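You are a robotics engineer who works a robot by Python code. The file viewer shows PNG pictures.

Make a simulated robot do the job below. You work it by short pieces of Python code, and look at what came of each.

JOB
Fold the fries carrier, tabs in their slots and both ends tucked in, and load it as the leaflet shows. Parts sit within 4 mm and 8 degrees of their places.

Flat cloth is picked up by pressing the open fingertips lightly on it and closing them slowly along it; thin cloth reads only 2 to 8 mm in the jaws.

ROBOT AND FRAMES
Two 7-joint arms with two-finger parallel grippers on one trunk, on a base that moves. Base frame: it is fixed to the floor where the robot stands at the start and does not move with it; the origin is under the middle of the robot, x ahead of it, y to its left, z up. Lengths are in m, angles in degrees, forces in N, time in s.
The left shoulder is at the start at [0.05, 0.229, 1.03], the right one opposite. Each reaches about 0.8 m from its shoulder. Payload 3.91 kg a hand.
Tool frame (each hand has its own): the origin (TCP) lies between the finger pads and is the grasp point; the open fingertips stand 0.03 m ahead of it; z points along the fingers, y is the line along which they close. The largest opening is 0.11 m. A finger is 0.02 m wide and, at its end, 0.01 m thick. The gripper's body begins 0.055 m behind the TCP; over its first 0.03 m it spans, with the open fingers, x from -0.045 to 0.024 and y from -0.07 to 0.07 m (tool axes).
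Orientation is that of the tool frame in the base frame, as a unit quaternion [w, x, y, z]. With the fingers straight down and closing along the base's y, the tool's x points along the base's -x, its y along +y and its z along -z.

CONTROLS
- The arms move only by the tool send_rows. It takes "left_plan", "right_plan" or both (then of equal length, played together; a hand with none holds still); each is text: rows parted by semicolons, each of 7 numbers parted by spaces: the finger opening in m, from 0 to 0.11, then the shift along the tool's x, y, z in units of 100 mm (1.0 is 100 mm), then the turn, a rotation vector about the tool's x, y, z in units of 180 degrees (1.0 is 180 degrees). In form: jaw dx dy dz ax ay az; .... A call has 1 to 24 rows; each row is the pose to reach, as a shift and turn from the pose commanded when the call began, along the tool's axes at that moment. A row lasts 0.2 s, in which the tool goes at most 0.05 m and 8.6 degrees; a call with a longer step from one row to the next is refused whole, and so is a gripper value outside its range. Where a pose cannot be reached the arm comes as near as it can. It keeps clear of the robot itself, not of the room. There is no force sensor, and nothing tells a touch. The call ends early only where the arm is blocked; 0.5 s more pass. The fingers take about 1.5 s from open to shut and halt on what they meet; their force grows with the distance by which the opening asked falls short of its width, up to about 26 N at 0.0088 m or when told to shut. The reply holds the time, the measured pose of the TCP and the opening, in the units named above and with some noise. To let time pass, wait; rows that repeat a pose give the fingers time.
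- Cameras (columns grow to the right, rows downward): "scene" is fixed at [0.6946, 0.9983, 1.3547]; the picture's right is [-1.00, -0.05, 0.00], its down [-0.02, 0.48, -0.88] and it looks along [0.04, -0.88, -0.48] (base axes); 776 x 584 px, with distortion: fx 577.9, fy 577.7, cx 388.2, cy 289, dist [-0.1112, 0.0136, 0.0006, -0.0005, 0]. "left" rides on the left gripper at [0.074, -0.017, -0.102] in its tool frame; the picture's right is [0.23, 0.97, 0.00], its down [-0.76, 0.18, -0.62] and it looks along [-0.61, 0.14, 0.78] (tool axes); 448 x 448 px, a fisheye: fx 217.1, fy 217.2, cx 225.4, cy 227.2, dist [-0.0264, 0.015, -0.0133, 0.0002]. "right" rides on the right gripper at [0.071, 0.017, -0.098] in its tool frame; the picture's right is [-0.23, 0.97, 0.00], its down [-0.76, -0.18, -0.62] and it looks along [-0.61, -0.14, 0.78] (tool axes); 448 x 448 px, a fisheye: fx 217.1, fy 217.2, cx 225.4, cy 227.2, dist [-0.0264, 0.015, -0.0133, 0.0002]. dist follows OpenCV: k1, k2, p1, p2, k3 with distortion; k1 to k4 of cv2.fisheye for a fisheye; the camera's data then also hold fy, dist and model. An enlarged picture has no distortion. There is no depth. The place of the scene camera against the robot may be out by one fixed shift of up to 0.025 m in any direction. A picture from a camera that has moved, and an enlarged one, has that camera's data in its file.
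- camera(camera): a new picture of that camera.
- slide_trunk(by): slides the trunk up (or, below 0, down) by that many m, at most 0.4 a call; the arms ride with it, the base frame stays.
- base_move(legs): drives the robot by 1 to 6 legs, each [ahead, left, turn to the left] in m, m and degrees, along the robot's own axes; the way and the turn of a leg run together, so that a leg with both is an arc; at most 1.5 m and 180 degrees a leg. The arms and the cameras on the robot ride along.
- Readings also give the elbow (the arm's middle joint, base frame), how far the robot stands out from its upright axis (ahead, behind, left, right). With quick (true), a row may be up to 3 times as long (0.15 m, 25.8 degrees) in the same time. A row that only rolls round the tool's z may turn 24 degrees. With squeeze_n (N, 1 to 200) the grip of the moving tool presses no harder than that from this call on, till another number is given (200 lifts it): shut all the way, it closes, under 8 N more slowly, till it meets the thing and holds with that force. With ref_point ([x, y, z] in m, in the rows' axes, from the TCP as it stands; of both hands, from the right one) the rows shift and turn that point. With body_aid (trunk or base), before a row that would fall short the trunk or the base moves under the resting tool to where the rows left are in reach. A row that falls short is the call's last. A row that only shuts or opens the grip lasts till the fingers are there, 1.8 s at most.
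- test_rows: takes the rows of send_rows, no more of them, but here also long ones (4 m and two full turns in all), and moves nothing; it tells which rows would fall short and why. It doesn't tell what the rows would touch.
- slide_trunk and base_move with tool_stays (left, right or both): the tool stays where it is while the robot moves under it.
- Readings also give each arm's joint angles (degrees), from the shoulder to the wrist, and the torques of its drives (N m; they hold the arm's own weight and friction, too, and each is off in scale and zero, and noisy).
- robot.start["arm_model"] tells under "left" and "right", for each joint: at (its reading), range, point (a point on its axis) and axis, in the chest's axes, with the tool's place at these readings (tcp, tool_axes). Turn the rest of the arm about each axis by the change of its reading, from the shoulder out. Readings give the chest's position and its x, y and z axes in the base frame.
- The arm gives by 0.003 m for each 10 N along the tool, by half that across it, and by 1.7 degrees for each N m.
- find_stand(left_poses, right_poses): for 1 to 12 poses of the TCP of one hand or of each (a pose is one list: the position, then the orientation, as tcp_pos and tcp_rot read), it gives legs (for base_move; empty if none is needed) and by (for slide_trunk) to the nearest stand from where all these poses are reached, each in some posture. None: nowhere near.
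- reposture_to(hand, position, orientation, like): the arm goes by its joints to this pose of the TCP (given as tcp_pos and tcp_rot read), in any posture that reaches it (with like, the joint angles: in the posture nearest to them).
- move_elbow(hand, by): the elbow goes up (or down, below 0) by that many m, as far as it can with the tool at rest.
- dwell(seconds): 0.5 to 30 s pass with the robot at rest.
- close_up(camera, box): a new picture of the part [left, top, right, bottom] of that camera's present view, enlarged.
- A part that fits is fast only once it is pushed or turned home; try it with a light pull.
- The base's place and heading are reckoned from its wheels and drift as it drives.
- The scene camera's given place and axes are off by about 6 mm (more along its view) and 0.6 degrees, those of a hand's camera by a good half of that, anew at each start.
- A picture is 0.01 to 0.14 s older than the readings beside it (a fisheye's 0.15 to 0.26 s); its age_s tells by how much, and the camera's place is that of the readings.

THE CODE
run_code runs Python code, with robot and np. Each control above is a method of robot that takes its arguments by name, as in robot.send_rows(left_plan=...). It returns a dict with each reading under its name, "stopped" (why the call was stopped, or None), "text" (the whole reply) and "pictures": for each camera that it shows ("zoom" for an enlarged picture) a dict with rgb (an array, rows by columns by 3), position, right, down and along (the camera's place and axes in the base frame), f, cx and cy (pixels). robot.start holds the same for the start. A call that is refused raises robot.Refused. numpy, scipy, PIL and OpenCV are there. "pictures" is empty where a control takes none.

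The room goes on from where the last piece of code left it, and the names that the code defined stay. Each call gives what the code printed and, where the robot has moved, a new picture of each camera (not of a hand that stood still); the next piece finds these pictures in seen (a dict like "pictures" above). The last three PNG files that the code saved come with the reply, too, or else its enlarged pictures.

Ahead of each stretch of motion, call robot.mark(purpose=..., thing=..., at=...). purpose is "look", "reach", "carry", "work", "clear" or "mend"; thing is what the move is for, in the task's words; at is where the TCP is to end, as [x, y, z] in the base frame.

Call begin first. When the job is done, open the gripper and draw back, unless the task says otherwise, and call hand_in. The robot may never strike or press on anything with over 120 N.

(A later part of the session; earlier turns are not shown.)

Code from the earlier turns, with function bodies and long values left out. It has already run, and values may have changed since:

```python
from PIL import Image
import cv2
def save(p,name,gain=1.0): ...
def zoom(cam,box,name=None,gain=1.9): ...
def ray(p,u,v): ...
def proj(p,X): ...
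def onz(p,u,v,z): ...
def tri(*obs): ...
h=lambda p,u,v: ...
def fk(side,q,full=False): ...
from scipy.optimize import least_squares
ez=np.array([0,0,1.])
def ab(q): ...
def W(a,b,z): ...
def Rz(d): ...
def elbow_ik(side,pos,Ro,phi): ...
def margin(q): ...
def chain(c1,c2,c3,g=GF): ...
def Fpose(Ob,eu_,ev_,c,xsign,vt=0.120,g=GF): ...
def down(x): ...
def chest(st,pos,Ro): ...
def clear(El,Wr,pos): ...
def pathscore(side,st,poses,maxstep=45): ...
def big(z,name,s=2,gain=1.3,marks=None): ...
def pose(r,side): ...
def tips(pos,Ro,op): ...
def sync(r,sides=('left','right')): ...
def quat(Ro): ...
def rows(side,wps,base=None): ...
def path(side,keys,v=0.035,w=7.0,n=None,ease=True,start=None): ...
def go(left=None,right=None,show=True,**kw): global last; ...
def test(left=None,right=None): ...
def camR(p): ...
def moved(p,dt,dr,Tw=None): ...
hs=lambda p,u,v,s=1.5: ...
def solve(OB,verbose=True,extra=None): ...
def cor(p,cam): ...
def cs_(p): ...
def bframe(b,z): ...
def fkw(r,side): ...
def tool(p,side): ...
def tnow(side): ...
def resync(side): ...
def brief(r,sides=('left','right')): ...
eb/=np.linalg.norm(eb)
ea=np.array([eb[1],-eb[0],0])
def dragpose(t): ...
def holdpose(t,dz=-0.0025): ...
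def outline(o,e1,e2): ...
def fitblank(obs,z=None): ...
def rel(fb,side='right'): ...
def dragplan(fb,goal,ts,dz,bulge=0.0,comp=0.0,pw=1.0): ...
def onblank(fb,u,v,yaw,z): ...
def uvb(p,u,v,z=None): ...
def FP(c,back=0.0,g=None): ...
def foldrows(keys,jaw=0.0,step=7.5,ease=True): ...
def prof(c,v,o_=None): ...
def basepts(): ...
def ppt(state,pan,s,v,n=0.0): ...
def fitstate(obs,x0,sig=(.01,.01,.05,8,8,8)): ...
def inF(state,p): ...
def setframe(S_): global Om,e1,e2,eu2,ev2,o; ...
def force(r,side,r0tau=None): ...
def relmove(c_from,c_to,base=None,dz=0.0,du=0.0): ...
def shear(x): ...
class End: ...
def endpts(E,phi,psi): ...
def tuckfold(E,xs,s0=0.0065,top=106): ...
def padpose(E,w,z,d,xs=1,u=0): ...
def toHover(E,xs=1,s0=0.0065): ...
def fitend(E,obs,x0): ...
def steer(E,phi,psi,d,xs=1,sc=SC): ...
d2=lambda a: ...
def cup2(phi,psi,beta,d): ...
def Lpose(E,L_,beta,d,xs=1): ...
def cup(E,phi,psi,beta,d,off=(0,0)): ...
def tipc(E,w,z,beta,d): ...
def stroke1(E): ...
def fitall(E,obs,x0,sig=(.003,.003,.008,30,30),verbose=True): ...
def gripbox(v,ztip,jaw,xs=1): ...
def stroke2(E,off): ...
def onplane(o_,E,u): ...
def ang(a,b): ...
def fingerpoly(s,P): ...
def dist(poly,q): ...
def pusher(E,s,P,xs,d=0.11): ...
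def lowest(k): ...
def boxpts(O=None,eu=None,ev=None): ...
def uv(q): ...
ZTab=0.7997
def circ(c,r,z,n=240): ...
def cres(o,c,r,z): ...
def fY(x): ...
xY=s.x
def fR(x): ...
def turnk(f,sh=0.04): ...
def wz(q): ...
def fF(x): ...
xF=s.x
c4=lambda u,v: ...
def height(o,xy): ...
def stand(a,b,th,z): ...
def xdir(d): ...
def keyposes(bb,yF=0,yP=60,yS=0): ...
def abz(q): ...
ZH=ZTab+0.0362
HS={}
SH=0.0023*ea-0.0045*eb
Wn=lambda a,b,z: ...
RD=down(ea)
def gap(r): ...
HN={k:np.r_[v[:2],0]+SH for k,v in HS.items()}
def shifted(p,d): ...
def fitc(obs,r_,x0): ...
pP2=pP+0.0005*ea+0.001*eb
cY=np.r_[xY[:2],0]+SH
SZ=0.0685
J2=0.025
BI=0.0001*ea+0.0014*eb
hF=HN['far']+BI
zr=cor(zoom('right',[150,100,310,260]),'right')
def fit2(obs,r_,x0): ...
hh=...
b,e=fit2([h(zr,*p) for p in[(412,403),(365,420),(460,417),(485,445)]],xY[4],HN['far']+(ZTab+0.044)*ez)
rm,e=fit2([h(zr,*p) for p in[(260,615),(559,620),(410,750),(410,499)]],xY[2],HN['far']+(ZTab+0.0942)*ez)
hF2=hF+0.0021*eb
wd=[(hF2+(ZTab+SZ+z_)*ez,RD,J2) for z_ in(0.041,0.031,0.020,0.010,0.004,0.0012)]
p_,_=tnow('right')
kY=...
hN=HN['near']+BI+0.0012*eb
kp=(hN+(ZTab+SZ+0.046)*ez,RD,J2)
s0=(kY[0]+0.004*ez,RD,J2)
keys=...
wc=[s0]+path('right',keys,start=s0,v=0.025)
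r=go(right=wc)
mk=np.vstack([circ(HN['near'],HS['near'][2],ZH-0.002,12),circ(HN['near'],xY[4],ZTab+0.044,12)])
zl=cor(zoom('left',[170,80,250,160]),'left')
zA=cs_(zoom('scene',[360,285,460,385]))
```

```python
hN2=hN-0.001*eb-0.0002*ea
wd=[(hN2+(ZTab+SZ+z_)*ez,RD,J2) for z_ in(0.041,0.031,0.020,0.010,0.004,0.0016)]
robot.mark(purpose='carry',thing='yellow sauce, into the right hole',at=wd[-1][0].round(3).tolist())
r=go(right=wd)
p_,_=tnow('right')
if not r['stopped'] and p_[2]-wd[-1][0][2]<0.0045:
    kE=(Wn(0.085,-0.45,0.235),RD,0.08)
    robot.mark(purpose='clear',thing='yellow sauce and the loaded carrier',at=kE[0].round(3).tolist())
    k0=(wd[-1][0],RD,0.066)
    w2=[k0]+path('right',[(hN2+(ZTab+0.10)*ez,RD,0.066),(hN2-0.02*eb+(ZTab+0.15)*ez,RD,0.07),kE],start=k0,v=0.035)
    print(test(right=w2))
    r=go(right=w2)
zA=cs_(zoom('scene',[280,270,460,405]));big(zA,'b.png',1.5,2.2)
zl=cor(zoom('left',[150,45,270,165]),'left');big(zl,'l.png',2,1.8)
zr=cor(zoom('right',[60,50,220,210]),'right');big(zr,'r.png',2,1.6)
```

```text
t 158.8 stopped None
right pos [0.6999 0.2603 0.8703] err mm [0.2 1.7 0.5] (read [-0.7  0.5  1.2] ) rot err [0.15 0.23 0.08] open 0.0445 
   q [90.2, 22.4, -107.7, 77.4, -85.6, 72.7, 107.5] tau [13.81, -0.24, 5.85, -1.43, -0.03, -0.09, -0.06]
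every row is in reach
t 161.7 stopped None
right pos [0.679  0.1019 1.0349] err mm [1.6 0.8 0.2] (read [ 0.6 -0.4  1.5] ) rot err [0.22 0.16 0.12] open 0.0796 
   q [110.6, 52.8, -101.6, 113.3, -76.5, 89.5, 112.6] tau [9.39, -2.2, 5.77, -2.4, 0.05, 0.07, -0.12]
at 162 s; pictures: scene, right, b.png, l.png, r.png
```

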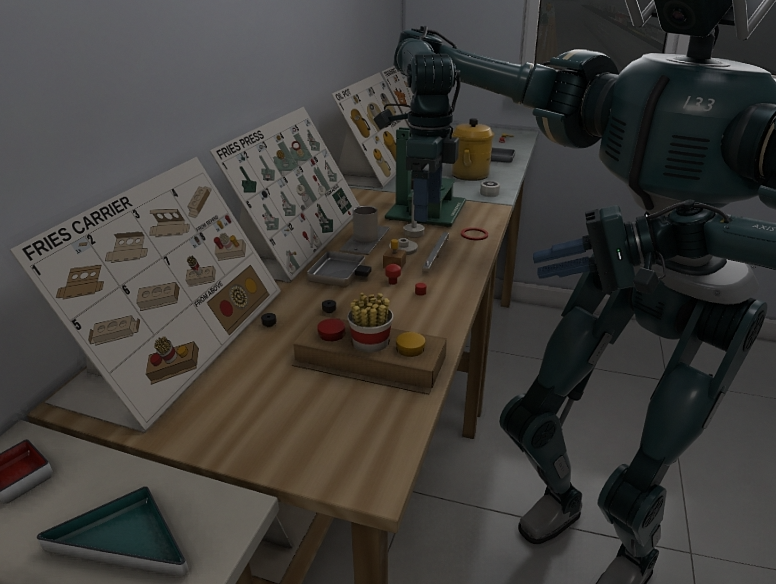

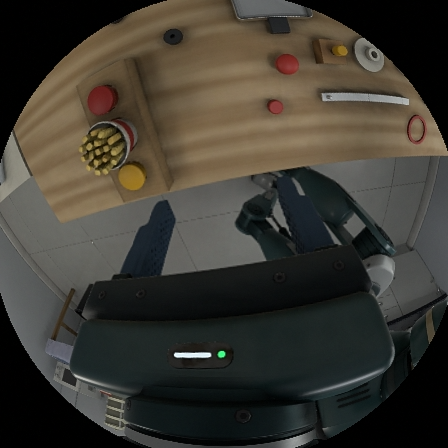

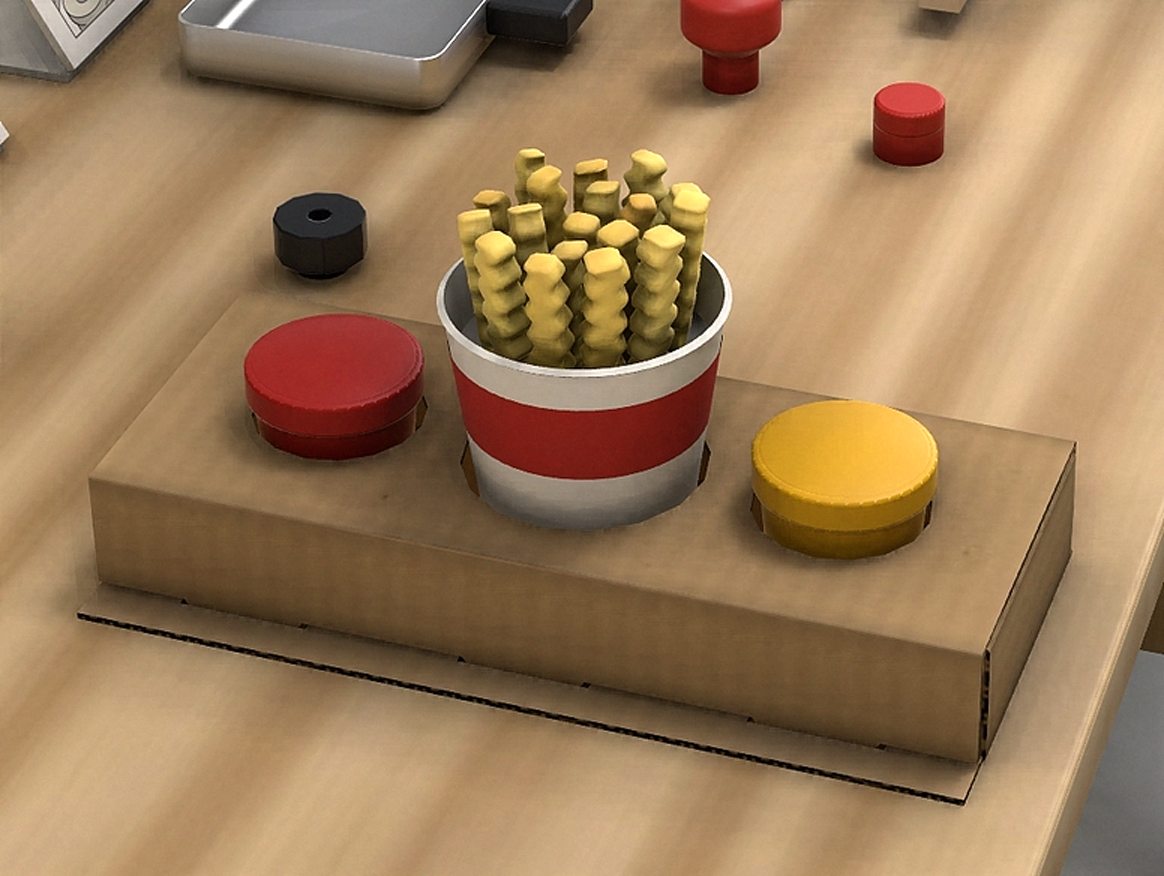

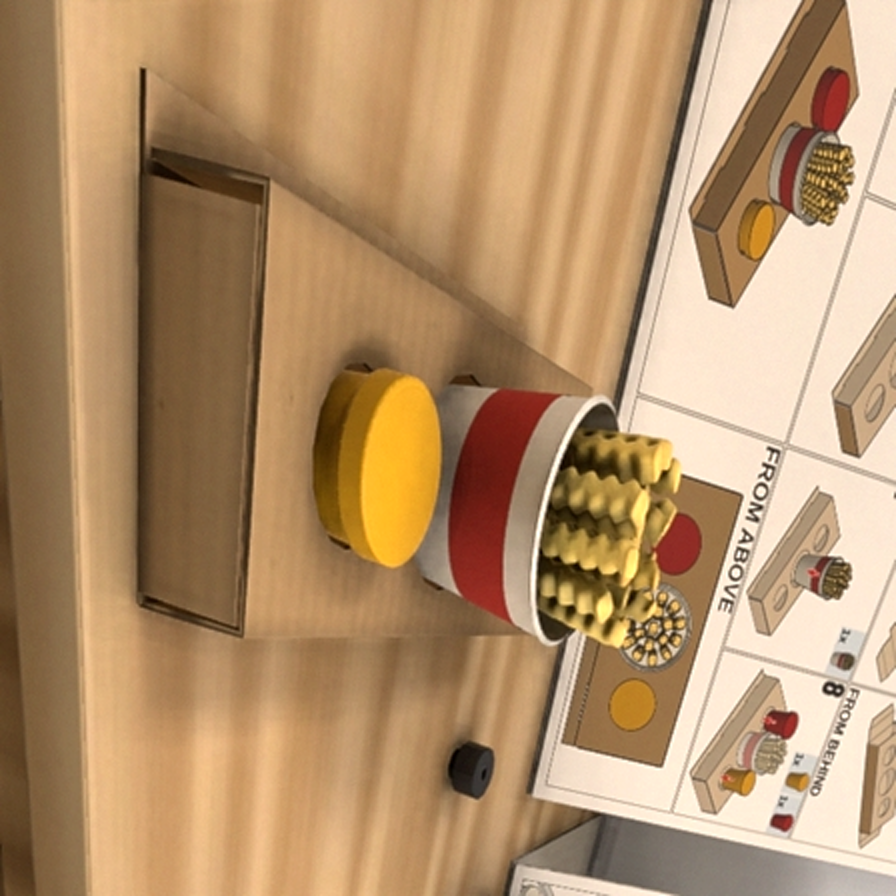

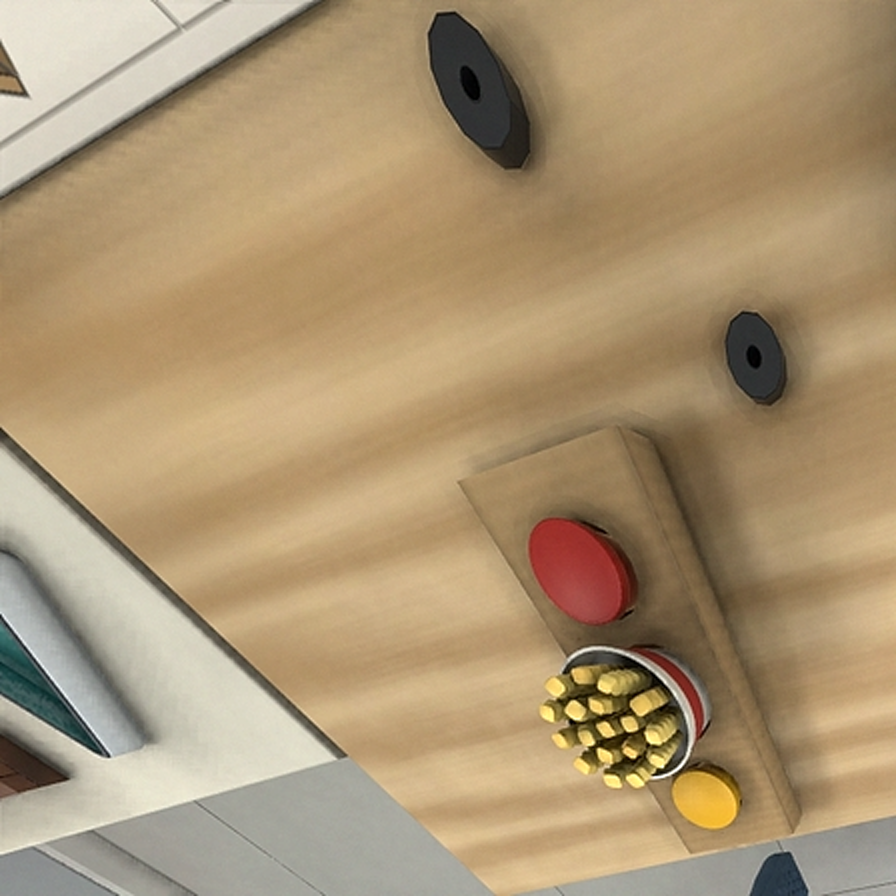

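```python
zAs=shifted(zA,SH-0.002*ez)
for nm,k,r_,z_,obs in [('red','far',xY[2],0.050,[hs(zAs,*p) for p in[(245,368),(424,358),(338,313),(335,413)]]+[h(zr,*p) for p in[(529,555),(553,518),(597,624)]]),
  ('yellow','near',xY[2],0.050,[hs(zAs,*p) for p in[(751,452),(939,455),(845,400),(845,505)]]+[h(zl,*p) for p in[(441,460),(390,567),(408,373)]]),
  ('fries','mid',xF[2],0.081,[hs(zAs,*p) for p in[(436,300),(733,298),(585,374)]]+[h(zl,*p) for p in[(598,396),(552,644),(534,570)]])]:
    c,e=fitc(obs,r_,HN[k]+(ZTab+z_)*ez);d=c-HN[k];print(nm,'off centre a,b mm',round(1000*d@ea,1),round(1000*d@eb,1),'top over floor mm',round(1000*(c[2]-ZTab),1),e)
now=robot.camera(camera='scene')['pictures']['scene']['rgb'];A0=robot.start['pictures']['scene']['rgb']
im=np.hstack([A0[50:580,0:560],now[50:580,0:560]]);Image.fromarray(np.clip(cv2.resize(im,None,fx=1.4,fy=1.4,interpolation=cv2.INTER_CUBIC)*1.9,0,255).astype(np.uint8)).save('cmp.png')
z9=cs_(zoom('scene',[285,335,375,400]));big(z9,'tabs1.png',1.3,2.6)
z9=cs_(zoom('scene',[365,335,455,400]));big(z9,'tabs2.png',1.3,2.6)
```

```text
red off centre a,b mm 0.6 2.2 top over floor mm 50.3 [-0.8  1.3  0.2  1.1  0.5  0.8  0. ]
yellow off centre a,b mm -1.3 0.9 top over floor mm 50.6 [ 0.7  0.3  0.5 -0.   0.   1.3  1.2]
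fries off centre a,b mm -1.2 1.1 top over floor mm 82.5 [ 0.   0.1 -0.2 -0.2 -0.4  0.2]
at 162 s; pictures: cmp.png, tabs1.png, tabs2.png
```

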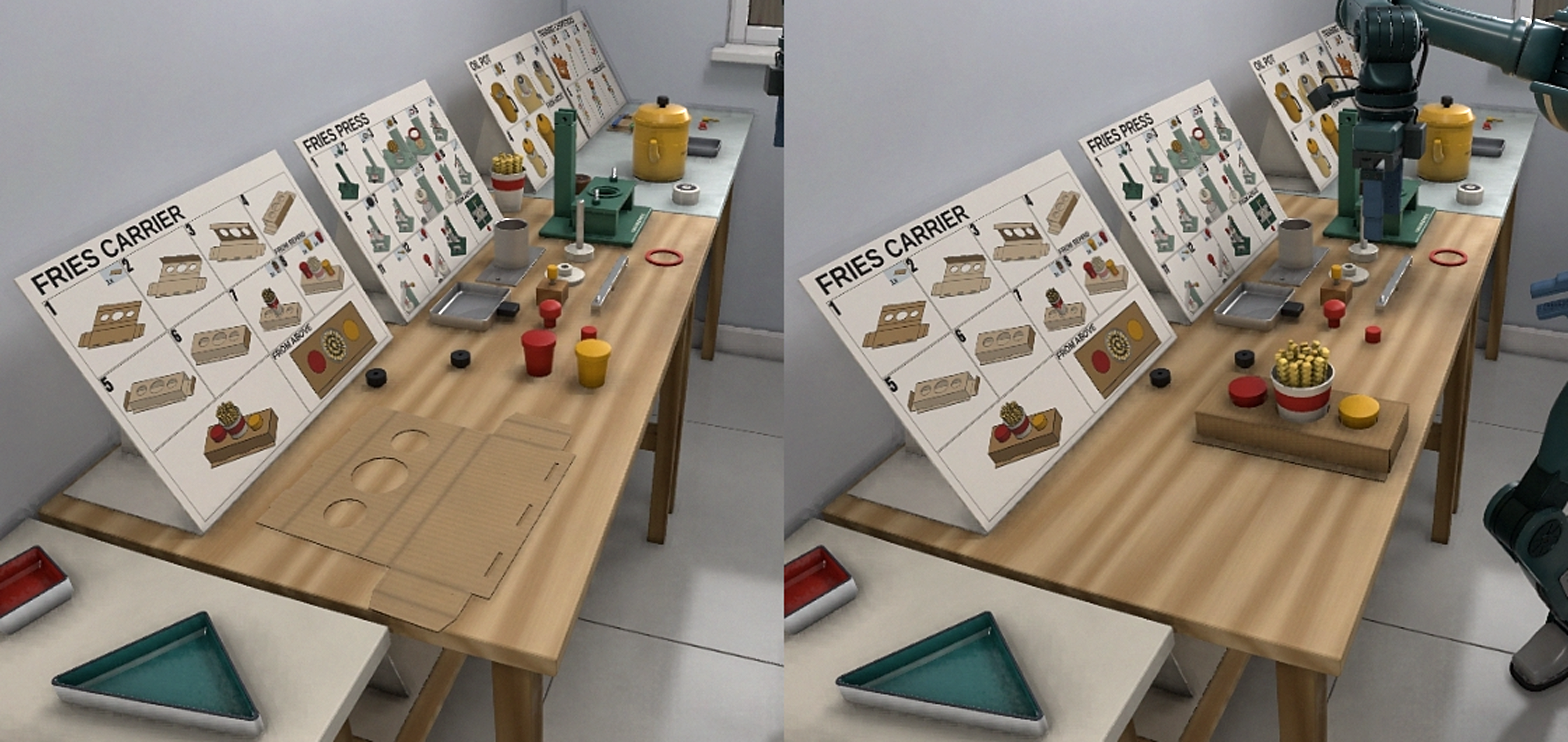

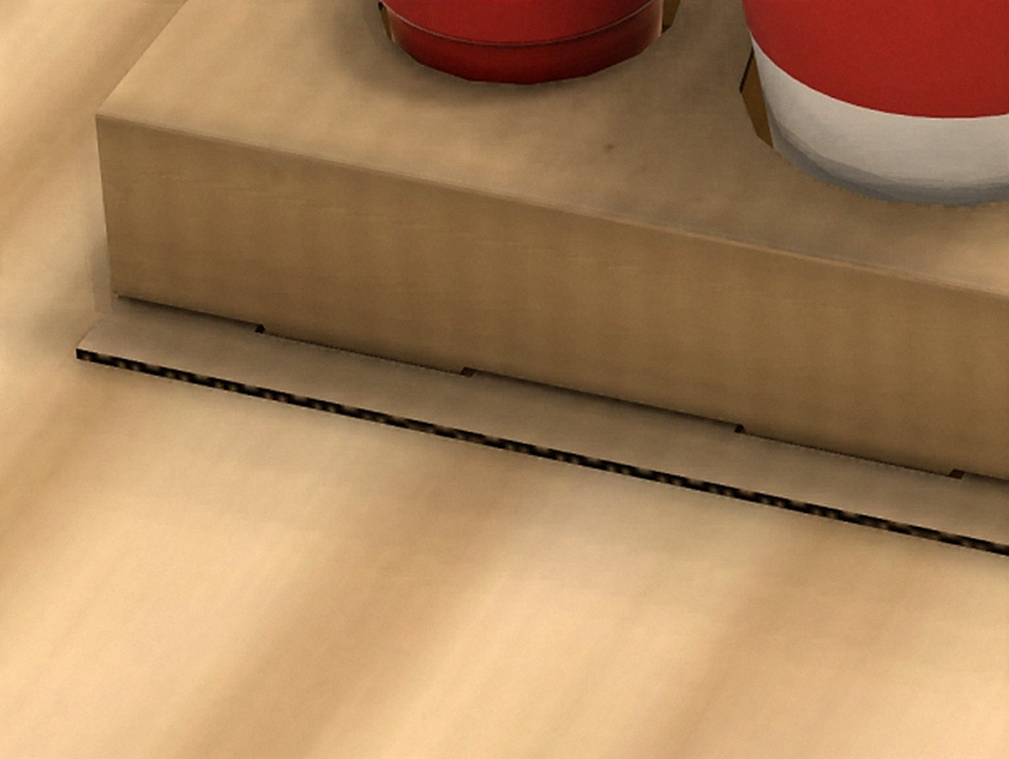

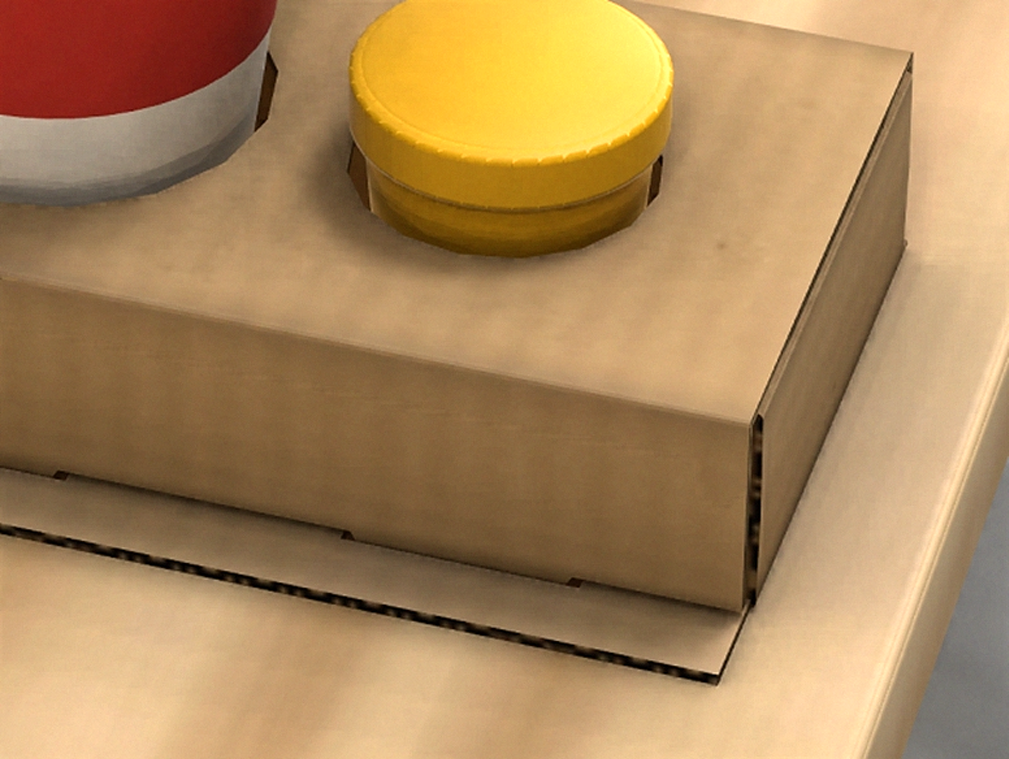

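Request:
hand_in()

```text
Handed in.
```

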